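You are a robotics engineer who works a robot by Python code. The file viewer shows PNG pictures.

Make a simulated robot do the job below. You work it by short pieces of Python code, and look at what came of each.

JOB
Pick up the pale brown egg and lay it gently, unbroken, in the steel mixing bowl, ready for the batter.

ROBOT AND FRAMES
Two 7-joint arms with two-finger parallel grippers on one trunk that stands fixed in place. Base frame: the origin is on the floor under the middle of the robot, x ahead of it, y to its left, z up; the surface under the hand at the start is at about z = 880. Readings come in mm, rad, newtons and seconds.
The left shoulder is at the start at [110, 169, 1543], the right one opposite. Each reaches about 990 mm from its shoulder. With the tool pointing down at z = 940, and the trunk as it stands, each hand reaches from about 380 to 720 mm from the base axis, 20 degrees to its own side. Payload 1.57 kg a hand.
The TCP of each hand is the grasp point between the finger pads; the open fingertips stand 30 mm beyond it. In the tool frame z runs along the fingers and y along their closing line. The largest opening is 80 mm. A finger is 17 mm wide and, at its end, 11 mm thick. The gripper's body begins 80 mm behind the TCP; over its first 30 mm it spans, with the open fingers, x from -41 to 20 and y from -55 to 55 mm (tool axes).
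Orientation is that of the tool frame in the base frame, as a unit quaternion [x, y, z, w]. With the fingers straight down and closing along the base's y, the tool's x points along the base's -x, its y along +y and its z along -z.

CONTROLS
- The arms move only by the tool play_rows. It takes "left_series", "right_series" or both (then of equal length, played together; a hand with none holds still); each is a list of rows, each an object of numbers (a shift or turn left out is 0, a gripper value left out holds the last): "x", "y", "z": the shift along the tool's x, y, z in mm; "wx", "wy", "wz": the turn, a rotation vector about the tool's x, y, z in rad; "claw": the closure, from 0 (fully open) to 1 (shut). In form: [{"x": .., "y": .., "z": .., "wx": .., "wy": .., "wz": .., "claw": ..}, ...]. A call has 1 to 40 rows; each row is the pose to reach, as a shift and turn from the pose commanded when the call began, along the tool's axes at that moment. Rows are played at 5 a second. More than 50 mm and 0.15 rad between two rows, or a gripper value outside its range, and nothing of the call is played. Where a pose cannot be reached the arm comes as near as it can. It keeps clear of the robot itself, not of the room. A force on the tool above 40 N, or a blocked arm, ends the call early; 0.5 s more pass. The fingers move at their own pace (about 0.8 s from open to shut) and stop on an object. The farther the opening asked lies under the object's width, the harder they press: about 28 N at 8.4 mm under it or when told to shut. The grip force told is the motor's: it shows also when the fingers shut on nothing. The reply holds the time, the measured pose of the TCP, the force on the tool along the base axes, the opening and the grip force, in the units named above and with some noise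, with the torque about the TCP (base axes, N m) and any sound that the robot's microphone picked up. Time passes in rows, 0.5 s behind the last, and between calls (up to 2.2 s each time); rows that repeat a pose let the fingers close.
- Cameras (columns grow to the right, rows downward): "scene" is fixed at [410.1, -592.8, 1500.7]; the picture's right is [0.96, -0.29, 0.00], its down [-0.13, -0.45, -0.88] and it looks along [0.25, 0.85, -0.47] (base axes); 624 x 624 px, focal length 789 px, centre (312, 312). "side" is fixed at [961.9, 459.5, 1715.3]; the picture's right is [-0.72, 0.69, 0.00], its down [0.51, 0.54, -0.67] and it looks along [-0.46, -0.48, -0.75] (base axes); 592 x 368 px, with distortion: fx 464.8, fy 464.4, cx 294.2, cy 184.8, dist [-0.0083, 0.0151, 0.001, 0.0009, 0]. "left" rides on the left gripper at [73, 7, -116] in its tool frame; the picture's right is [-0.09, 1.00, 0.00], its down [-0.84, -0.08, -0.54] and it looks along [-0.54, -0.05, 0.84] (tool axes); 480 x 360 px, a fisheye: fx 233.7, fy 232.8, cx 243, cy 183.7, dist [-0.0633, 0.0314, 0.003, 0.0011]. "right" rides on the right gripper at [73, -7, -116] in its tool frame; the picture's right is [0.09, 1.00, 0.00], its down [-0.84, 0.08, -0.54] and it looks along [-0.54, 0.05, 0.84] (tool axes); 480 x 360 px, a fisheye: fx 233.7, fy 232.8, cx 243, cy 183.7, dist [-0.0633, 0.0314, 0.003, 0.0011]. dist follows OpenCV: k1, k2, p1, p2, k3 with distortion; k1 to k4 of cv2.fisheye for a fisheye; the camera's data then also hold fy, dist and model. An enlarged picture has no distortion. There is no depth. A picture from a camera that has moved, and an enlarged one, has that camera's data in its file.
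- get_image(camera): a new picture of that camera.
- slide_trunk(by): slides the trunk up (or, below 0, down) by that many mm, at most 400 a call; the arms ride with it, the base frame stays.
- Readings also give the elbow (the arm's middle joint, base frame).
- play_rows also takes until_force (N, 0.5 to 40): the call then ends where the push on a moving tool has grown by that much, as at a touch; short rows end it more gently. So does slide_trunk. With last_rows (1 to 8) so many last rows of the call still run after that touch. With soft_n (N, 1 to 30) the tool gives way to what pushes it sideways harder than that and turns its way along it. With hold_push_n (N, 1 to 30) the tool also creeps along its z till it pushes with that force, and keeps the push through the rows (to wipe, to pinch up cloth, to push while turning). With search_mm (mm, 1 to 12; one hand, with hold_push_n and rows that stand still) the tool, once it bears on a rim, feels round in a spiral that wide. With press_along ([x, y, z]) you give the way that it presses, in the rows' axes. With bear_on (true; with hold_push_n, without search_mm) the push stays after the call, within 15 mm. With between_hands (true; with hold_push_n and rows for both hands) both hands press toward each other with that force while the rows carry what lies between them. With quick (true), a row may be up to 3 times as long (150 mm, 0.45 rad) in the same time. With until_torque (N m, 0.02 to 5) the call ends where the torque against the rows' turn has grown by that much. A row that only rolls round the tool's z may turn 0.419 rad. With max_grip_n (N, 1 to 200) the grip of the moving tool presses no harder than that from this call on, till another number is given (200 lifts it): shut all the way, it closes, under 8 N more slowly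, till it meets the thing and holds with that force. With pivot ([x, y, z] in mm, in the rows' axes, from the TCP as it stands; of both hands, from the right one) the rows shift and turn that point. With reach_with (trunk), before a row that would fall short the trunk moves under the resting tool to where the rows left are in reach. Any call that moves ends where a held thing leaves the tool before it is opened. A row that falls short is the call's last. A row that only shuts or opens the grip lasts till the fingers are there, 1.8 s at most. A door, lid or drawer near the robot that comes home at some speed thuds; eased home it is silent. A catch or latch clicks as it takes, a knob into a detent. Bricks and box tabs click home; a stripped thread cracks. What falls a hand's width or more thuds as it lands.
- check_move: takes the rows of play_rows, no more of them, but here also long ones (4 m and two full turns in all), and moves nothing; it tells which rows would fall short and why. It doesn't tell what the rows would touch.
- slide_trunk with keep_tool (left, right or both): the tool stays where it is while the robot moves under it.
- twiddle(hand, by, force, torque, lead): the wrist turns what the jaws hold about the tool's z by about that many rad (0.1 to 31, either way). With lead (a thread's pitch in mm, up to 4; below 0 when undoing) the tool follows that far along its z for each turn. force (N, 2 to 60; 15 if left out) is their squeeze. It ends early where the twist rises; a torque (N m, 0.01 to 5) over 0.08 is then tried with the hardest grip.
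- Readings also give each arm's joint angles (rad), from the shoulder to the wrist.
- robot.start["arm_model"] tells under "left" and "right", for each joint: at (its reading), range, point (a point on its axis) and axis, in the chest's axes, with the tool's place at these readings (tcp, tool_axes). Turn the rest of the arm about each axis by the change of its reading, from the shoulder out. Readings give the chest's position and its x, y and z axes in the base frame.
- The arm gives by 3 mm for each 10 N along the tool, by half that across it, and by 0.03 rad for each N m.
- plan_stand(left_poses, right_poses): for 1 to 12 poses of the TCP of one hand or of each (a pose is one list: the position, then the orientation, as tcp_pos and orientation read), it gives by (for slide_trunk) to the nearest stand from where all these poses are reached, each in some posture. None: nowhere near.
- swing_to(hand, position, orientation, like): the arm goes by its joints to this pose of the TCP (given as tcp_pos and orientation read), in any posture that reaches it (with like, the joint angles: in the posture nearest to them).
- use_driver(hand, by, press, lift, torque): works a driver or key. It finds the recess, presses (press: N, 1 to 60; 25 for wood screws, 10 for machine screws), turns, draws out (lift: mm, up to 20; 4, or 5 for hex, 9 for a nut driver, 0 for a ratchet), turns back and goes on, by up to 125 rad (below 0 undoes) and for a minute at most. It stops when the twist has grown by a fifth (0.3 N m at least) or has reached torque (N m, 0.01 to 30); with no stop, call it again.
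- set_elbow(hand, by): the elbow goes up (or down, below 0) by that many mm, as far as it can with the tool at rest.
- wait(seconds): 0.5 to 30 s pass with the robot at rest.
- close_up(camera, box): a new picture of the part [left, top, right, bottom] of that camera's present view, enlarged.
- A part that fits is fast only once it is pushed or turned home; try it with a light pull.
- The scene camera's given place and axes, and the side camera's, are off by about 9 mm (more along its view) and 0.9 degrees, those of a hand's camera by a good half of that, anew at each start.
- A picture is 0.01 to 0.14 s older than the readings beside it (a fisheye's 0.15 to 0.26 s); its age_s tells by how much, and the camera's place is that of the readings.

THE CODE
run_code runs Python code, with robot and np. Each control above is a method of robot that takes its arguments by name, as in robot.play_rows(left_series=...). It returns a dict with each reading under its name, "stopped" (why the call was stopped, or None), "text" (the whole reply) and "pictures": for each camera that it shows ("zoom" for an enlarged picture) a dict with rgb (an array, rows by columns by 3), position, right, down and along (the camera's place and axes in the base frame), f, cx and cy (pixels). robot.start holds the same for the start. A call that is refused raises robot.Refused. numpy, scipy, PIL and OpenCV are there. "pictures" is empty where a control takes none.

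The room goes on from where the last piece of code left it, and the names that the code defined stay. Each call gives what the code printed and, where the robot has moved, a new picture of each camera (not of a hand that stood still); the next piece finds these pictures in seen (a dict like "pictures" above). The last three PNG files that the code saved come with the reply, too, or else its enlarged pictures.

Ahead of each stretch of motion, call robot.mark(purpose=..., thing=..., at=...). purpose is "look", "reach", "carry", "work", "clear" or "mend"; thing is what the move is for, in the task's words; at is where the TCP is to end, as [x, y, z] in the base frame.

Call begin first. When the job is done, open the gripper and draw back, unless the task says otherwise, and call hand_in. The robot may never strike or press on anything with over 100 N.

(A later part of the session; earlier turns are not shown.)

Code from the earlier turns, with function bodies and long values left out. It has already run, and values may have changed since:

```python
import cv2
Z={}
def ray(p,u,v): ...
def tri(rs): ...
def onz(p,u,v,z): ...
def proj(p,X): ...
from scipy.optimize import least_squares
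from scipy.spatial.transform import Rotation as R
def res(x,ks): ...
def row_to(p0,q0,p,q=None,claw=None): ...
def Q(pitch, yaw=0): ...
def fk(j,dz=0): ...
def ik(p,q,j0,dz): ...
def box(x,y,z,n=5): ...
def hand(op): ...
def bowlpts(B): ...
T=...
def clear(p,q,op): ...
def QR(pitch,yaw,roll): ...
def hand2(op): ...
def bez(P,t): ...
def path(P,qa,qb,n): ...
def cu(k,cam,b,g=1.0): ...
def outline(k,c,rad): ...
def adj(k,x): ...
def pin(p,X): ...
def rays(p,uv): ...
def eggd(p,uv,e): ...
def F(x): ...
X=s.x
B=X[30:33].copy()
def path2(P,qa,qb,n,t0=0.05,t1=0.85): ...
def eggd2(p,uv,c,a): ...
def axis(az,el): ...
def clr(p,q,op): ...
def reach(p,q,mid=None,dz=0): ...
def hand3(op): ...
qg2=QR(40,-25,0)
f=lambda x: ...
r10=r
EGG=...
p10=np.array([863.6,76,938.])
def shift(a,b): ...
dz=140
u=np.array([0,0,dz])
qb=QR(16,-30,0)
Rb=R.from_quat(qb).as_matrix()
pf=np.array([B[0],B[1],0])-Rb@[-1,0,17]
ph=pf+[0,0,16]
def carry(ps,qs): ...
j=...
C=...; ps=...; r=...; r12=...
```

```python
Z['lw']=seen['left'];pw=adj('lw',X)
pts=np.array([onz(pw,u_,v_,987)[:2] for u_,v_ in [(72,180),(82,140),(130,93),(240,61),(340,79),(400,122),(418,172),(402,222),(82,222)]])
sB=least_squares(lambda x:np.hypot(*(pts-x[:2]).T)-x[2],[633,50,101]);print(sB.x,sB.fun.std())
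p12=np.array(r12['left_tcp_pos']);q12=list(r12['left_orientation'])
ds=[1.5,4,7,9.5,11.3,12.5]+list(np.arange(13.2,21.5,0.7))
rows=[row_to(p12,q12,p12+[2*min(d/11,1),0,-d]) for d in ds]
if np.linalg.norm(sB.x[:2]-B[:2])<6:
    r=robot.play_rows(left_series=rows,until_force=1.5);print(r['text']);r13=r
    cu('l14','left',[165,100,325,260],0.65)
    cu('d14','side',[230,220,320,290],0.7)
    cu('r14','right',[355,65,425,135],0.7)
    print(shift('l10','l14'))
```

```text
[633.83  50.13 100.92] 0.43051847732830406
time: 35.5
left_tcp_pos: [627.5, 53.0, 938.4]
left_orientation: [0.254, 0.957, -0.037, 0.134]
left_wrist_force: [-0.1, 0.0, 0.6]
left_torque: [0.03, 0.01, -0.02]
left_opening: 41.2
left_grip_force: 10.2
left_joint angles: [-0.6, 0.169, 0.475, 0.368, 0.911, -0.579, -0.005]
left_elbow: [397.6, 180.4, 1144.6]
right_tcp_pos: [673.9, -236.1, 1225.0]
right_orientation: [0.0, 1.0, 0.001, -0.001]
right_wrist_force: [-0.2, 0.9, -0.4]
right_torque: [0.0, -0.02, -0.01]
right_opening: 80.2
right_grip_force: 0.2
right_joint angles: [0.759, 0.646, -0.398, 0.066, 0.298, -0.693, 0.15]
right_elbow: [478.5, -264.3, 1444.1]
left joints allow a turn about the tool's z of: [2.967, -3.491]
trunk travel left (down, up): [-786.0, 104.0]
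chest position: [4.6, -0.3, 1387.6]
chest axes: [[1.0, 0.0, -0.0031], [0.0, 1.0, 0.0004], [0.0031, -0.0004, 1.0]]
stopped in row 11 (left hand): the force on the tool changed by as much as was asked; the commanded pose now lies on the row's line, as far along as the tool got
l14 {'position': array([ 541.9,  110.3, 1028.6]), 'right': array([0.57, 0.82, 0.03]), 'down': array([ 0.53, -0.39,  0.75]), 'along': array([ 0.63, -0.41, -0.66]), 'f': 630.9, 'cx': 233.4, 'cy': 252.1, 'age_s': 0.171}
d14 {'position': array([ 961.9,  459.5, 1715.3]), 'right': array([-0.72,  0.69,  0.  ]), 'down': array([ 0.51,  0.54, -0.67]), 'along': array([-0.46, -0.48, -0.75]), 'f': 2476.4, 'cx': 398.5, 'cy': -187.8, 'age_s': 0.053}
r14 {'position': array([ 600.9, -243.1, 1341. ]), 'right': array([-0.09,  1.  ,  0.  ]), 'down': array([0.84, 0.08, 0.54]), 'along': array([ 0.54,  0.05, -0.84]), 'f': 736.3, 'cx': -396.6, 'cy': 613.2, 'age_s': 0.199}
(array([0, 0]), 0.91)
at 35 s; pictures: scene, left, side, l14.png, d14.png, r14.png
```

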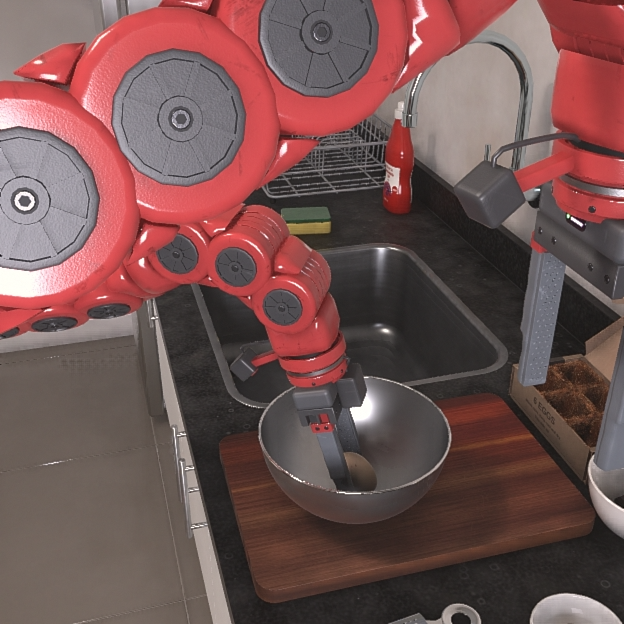

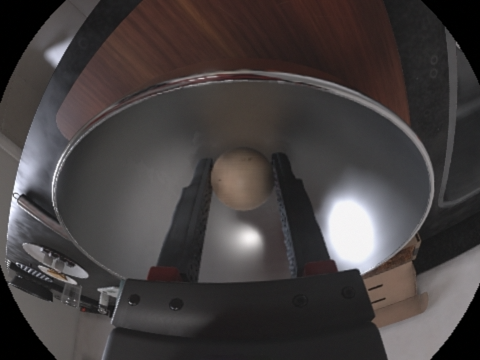

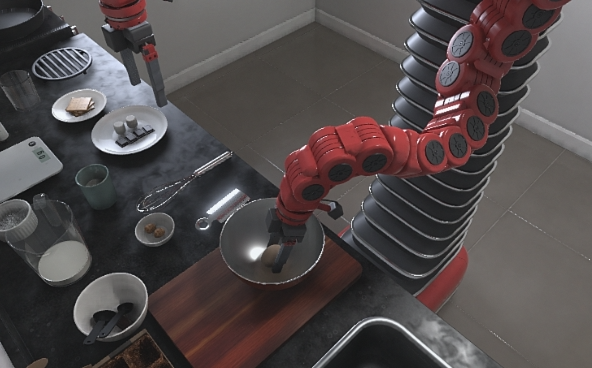

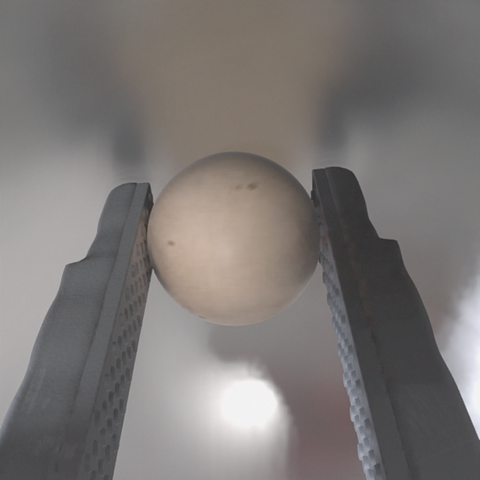

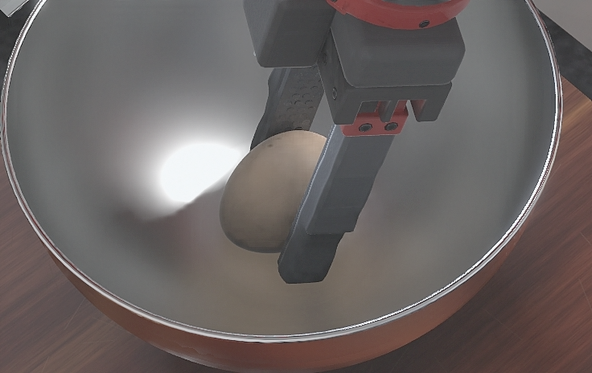

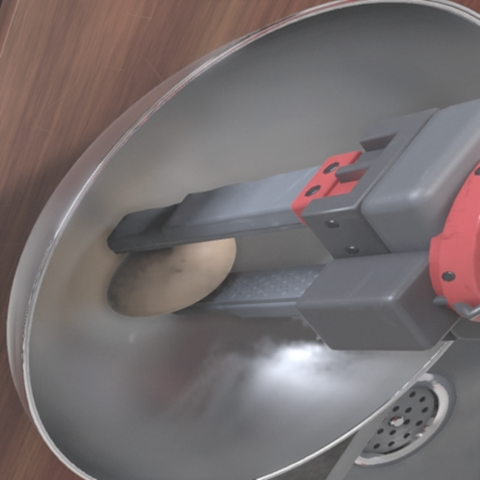

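```python
r=robot.wait(seconds=0.6);print(r['text']);r14=r
```

```text
time: 36.1
left_tcp_pos: [627.5, 53.0, 938.4]
left_orientation: [0.254, 0.957, -0.037, 0.134]
left_wrist_force: [-0.8, 0.5, 0.9]
left_mean force: [0.1, 0.1, 0.98]
left_torque: [0.05, 0.02, -0.04]
left_opening: 41.2
left_grip_force: 10.7
left_joint angles: [-0.6, 0.169, 0.475, 0.368, 0.911, -0.579, -0.005]
left_elbow: [397.6, 180.4, 1144.6]
right_tcp_pos: [673.9, -236.2, 1225.0]
right_orientation: [0.0, 1.0, 0.001, -0.001]
right_wrist_force: [-0.2, -1.2, 0.1]
right_mean force: [0.13, -0.14, 0.11]
right_torque: [-0.03, -0.02, -0.02]
right_opening: 80.2
right_grip_force: 0.1
right_joint angles: [0.759, 0.646, -0.398, 0.066, 0.298, -0.693, 0.152]
right_elbow: [478.5, -264.3, 1444.1]
trunk travel left (down, up): [-786.0, 104.0]
chest position: [4.6, -0.3, 1387.6]
chest axes: [[1.0, 0.0, -0.0031], [0.0, 1.0, 0.0005], [0.0031, -0.0005, 1.0]]
at 36 s; pictures: scene, side
```

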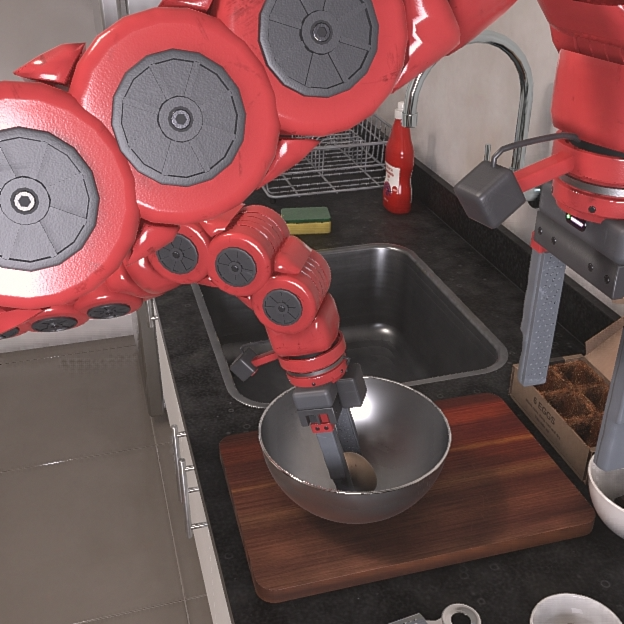

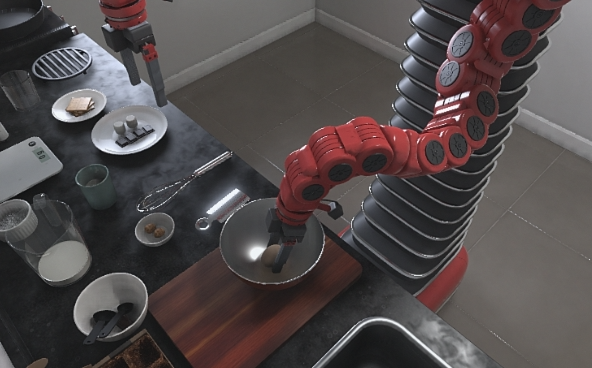

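```python
p14=np.array(r14['left_tcp_pos']);q14=list(r14['left_orientation'])
pe=np.array([650,130,1110.])
C=path2([p14,p14+[-8,5,100],pe],q14,q14,13)
rows=[row_to(p14,q14,p,None,claw=(0.35 if p[2]-p14[2]<25 else 0.0)) for p,q in C]
c=robot.check_move(left_series=rows)['text'];print(c,[min(clr(p,q,52 if p[2]-p14[2]<25 else 80)[k] for k in ['fing','body','cam','wrist']) for p,q in C])
if 'every row' in c:
    robot.mark(purpose='clear',thing='pale brown egg',at=pe.tolist())
    r=robot.play_rows(left_series=[{'claw':0.35}]);print(r['text'])
    if r['left_opening']>49 and r['stopped'] is None:
        r=robot.play_rows(left_series=rows);print(r['text'])
    cu('d15','side',[215,195,335,295],0.7)
    cu('r15','right',[345,60,425,140],0.7)
```

```text
left hand would fall short: row 12, 13 (row 12: joint 3, 6 at its end (1 is at the shoulder); short by 12.0 mm and 0.017 rad; the last pose is in reach with the trunk moved by 50.0 mm; with reach_with the robot looks for a place from which the rows are in reach) [11, 20, 28, 37, 36, 33, 34, 44, 59, 72, 83, 90, 93]
at 36 s; pictures: scene, side
```

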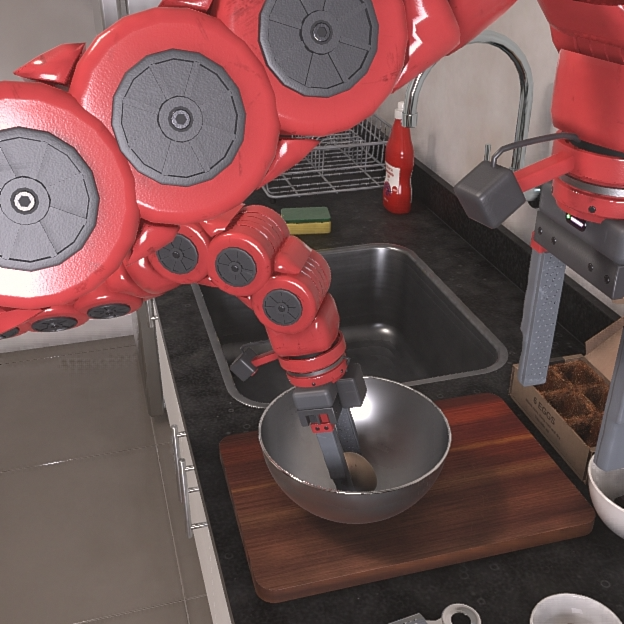

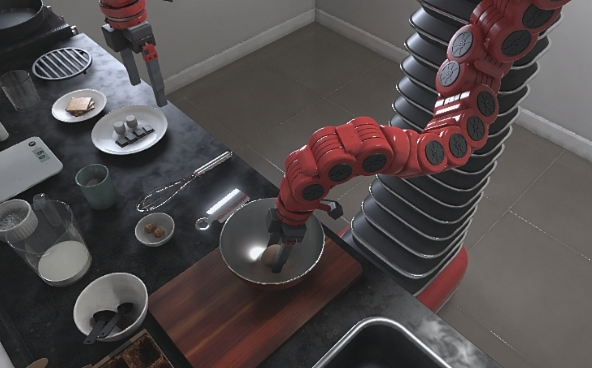

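```python
pe=np.array([655,100,1115.]);qe=QR(4,-28,0)
C=path2([p14,p14+[-6,4,100],pe],q14,qe,13,0.15,0.9)
rows=[row_to(p14,q14,p,q,claw=(0.35 if p[2]-p14[2]<25 else 0.0)) for p,q in C]
c=robot.check_move(left_series=rows)['text'];print(c,[min(clr(p,q,52 if p[2]-p14[2]<25 else 80)[k] for k in ['fing','body','cam','wrist']) for p,q in C])
if 'every row' in c:
    robot.mark(purpose='clear',thing='pale brown egg',at=pe.tolist())
    r=robot.play_rows(left_series=[{'claw':0.35}]);print(r['text'])
    if r['left_opening']>49 and r['stopped'] is None:
        r=robot.play_rows(left_series=rows);print(r['text'])
    cu('d15','side',[215,195,335,295],0.7)
    cu('r15','right',[345,60,425,140],0.7)
```

```text
left hand would fall short: row 8, 9, 10, 11, 12, 13 (row 8: joint 3, 6 at its end (1 is at the shoulder); short by 11.0 mm and 0.017 rad; another posture of the arm reaches the last pose; with reach_with the robot looks for a place from which the rows are in reach) [11, 19, 27, 37, 39, 39, 40, 49, 63, 76, 87, 94, 97]
at 36 s; pictures: scene, side
```

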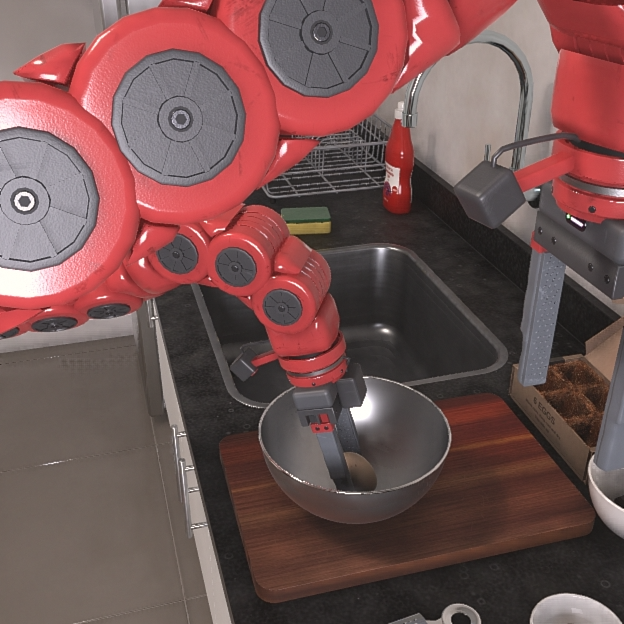

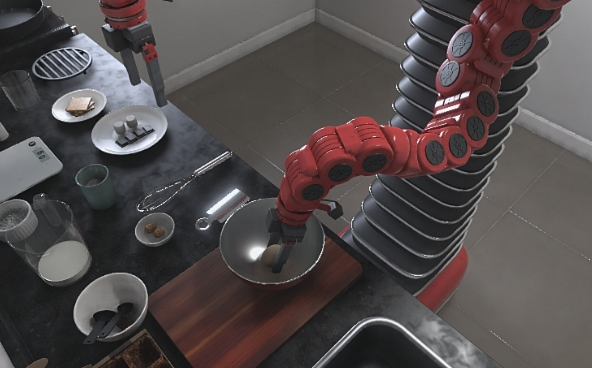

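```python
OK={}
for pe in [(625,55,1100),(660,90,1110),(680,110,1110),(690,70,1115),(670,150,1100)]:
    C=path2([p14,p14+[-4,3,100],pe],q14,q14,13)
    rows=[row_to(p14,q14,p,None,claw=(0.35 if p[2]-p14[2]<25 else 0.0)) for p,q in C]
    c=robot.check_move(left_series=rows)['text'];print(pe,c[:120],[min(clr(p,q,52 if p[2]-p14[2]<25 else 80)[k] for k in ['fing','body','cam','wrist']) for p,q in C])
    if 'every row' in c:OK[pe]=rows
```

```text
(625, 55, 1100) left hand would fall short: row 13 (row 13: joint 3, 6 at its end (1 is at the shoulder); short by 5.0 mm and 0.0 rad; t [10, 18, 29, 36, 43, 47, 50, 57, 67, 77, 86, 93, 95]
(660, 90, 1110) left hand would fall short: row 13 (row 13: joint 3, 6 at its end (1 is at the shoulder); short by 5.0 mm and 0.0 rad; t [11, 19, 32, 37, 40, 41, 41, 49, 60, 72, 82, 89, 91]
(680, 110, 1110) every row is in reach [11, 20, 28, 37, 37, 35, 35, 45, 59, 72, 83, 90, 92]
(690, 70, 1115) every row is in reach [11, 20, 28, 38, 41, 40, 43, 53, 65, 77, 87, 94, 96]
(670, 150, 1100) every row is in reach [11, 20, 28, 36, 33, 27, 27, 41, 56, 70, 82, 88, 89]
at 36 s; pictures: scene, side
```

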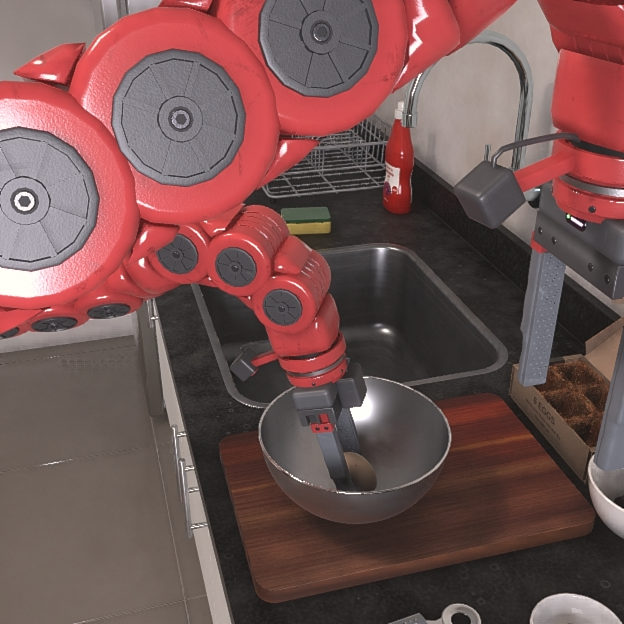

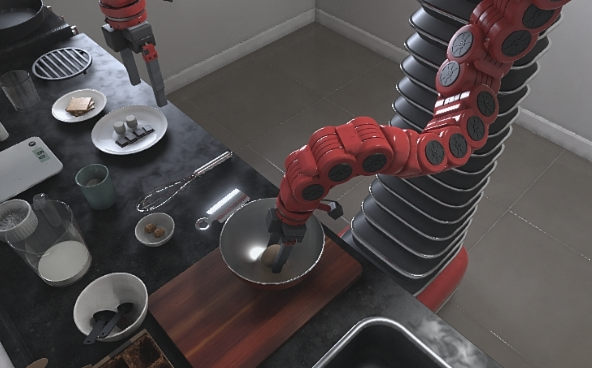

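```python
pe=(690,70,1115)
robot.mark(purpose='clear',thing='pale brown egg',at=list(pe))
r=robot.play_rows(left_series=[{'claw':0.35}]);print(r['text'])
if r['left_opening']>49 and r['stopped'] is None:
    r=robot.play_rows(left_series=OK[pe]);print(r['text'])
cu('d15','side',[215,195,335,295],0.7)
cu('r15','right',[345,60,425,140],0.7)
```

```text
time: 36.6
left_tcp_pos: [627.6, 52.6, 938.0]
left_orientation: [0.254, 0.957, -0.037, 0.133]
left_wrist_force: [0.4, 0.0, -0.1]
left_mean force: [-0.06, -0.21, 0.1]
left_torque: [0.01, 0.01, 0.02]
left_opening: 52.3
left_grip_force: 0.0
left_joint angles: [-0.602, 0.169, 0.475, 0.368, 0.911, -0.579, -0.007]
left_elbow: [397.6, 180.4, 1144.6]
right_tcp_pos: [674.0, -236.4, 1225.0]
right_orientation: [0.0, 1.0, 0.001, -0.001]
right_wrist_force: [-0.9, 0.5, -0.2]
right_mean force: [-0.01, -0.01, 0.07]
right_torque: [0.03, 0.01, 0.0]
right_opening: 80.2
right_grip_force: 0.0
right_joint angles: [0.759, 0.646, -0.398, 0.066, 0.298, -0.693, 0.152]
right_elbow: [478.5, -264.3, 1444.1]
left joints allow a turn about the tool's z of: [2.967, -3.491]
trunk travel left (down, up): [-786.0, 104.0]
chest position: [4.7, -0.4, 1387.6]
chest axes: [[1.0, 0.0, -0.0032], [0.0, 1.0, 0.0005], [0.0032, -0.0005, 1.0]]
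time: 39.9
left_tcp_pos: [690.6, 69.9, 1115.8]
left_orientation: [0.256, 0.957, -0.037, 0.133]
left_wrist_force: [0.4, 0.1, 0.9]
left_torque: [-0.01, -0.02, -0.02]
left_opening: 80.0
left_grip_force: 0.1
left_joint angles: [-0.747, 0.365, 0.55, 0.272, 0.717, -0.689, -0.311]
left_elbow: [453.3, 134.5, 1276.8]
right_tcp_pos: [673.9, -236.5, 1225.0]
right_orientation: [0.0, 1.0, 0.001, -0.001]
right_wrist_force: [1.1, -0.3, -0.7]
right_torque: [-0.04, -0.01, -0.06]
right_opening: 80.2
right_grip_force: 0.1
right_joint angles: [0.761, 0.644, -0.398, 0.068, 0.297, -0.695, 0.152]
right_elbow: [478.7, -266.6, 1441.8]
left joints allow a turn about the tool's z of: [2.618, -3.316]
trunk travel left (down, up): [-786.0, 104.0]
chest position: [5.0, -0.5, 1387.3]
chest axes: [[1.0, -0.0001, -0.0034], [0.0001, 1.0, 0.0006], [0.0034, -0.0006, 1.0]]
d15 {'position': array([ 961.9,  459.5, 1715.3]), 'right': array([-0.72,  0.69,  0.  ]), 'down': array([ 0.51,  0.54, -0.67]), 'along': array([-0.46, -0.48, -0.75]), 'f': 1732.1, 'cx': 367.6, 'cy': -38.0, 'age_s': 0.044}
r15 {'position': array([ 600.9, -243.4, 1340.9]), 'right': array([-0.09,  1.  ,  0.  ]), 'down': array([0.84, 0.08, 0.54]), 'along': array([ 0.54,  0.05, -0.84]), 'f': 660.6, 'cx': -317.0, 'cy': 579.8, 'age_s': 0.223}
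at 40 s; pictures: scene, left, side, d15.png, r15.png
```

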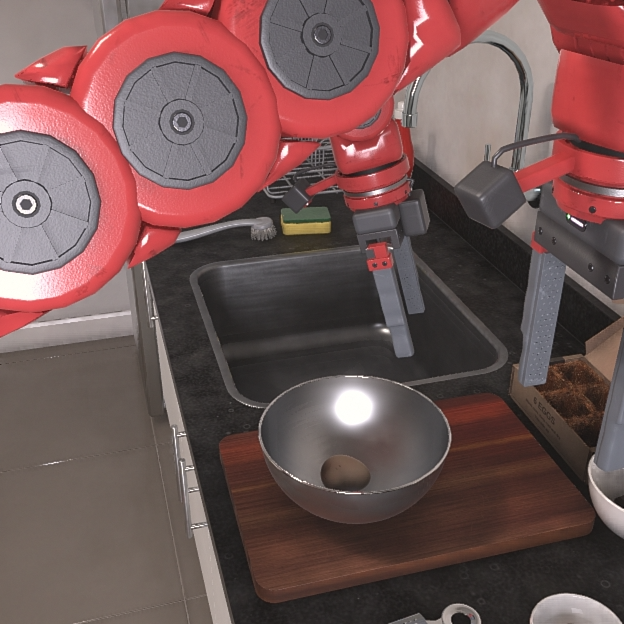

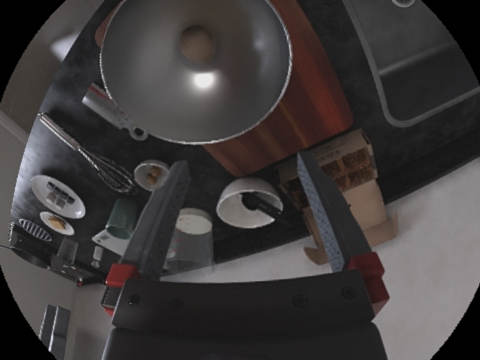

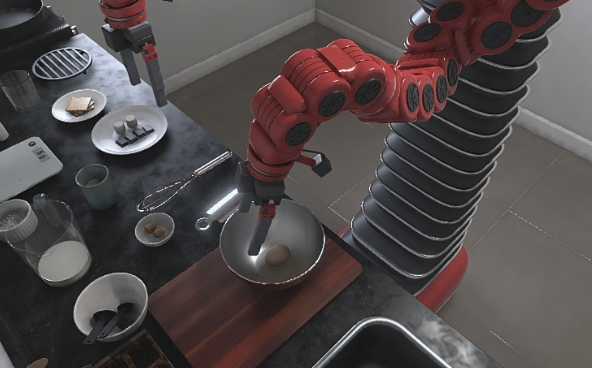

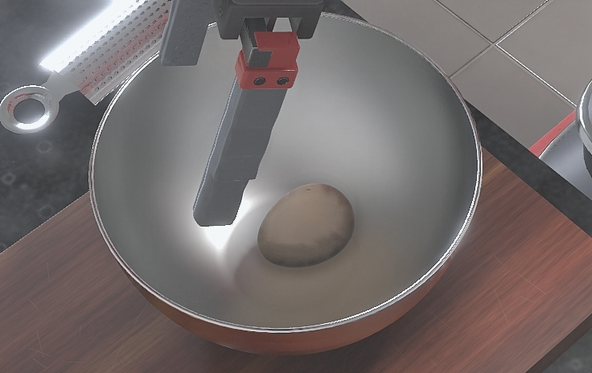

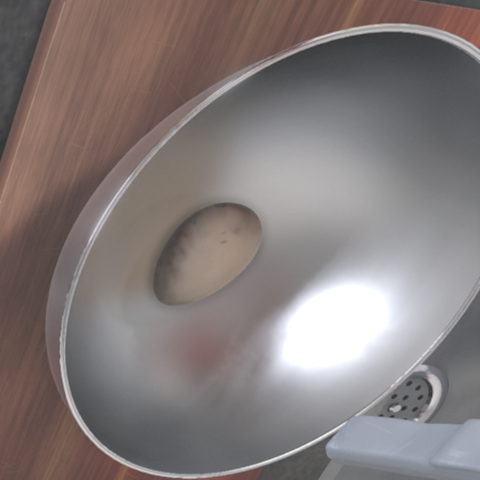

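```python
cu('l16','left',[160,8,235,83],0.6)
cu('s16','scene',[295,420,400,525],0.6)
cu('d16','side',[215,195,335,295],0.7)
```

```text
l16 {'position': array([ 606.1,  127.9, 1205.5]), 'right': array([0.57, 0.82, 0.02]), 'down': array([ 0.53, -0.39,  0.75]), 'along': array([ 0.62, -0.42, -0.66]), 'f': 828.3, 'cx': 459.3, 'cy': 867.2, 'age_s': 0.162}
s16 {'position': array([ 410.1, -592.8, 1500.7]), 'right': array([ 0.96, -0.29,  0.  ]), 'down': array([-0.13, -0.45, -0.88]), 'along': array([ 0.25,  0.85, -0.47]), 'f': 4689.8, 'cx': 101.0, 'cy': -641.8, 'age_s': 0.048}
d16 {'position': array([ 961.9,  459.5, 1715.3]), 'right': array([-0.72,  0.69,  0.  ]), 'down': array([ 0.51,  0.54, -0.67]), 'along': array([-0.46, -0.48, -0.75]), 'f': 1732.1, 'cx': 367.6, 'cy': -38.0, 'age_s': 0.044}
at 40 s; pictures: l16.png, s16.png, d16.png
```

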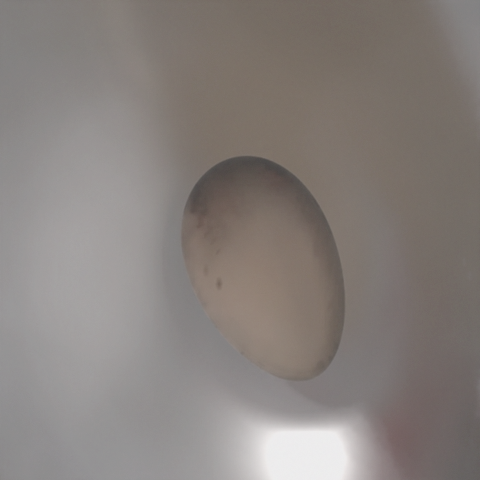

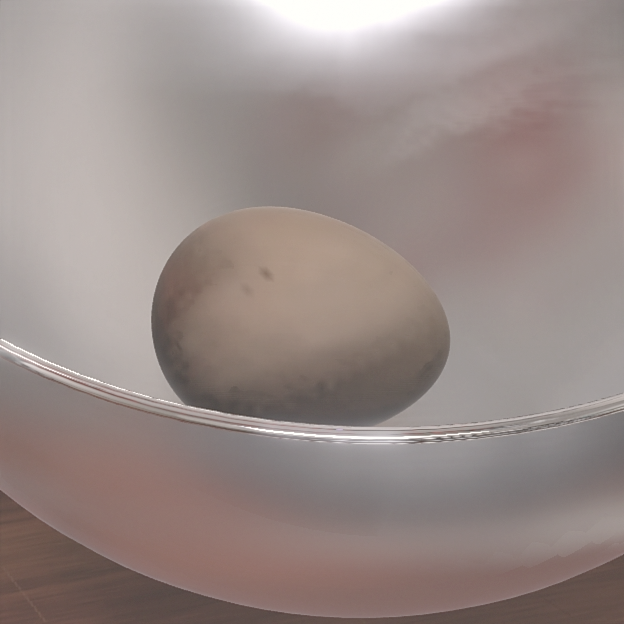

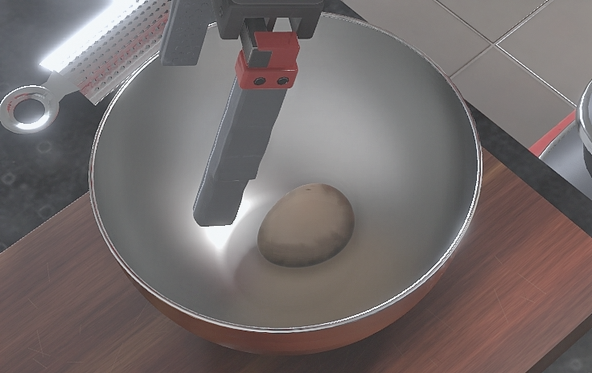

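Request:
hand_in()

```text
Handed in.
```

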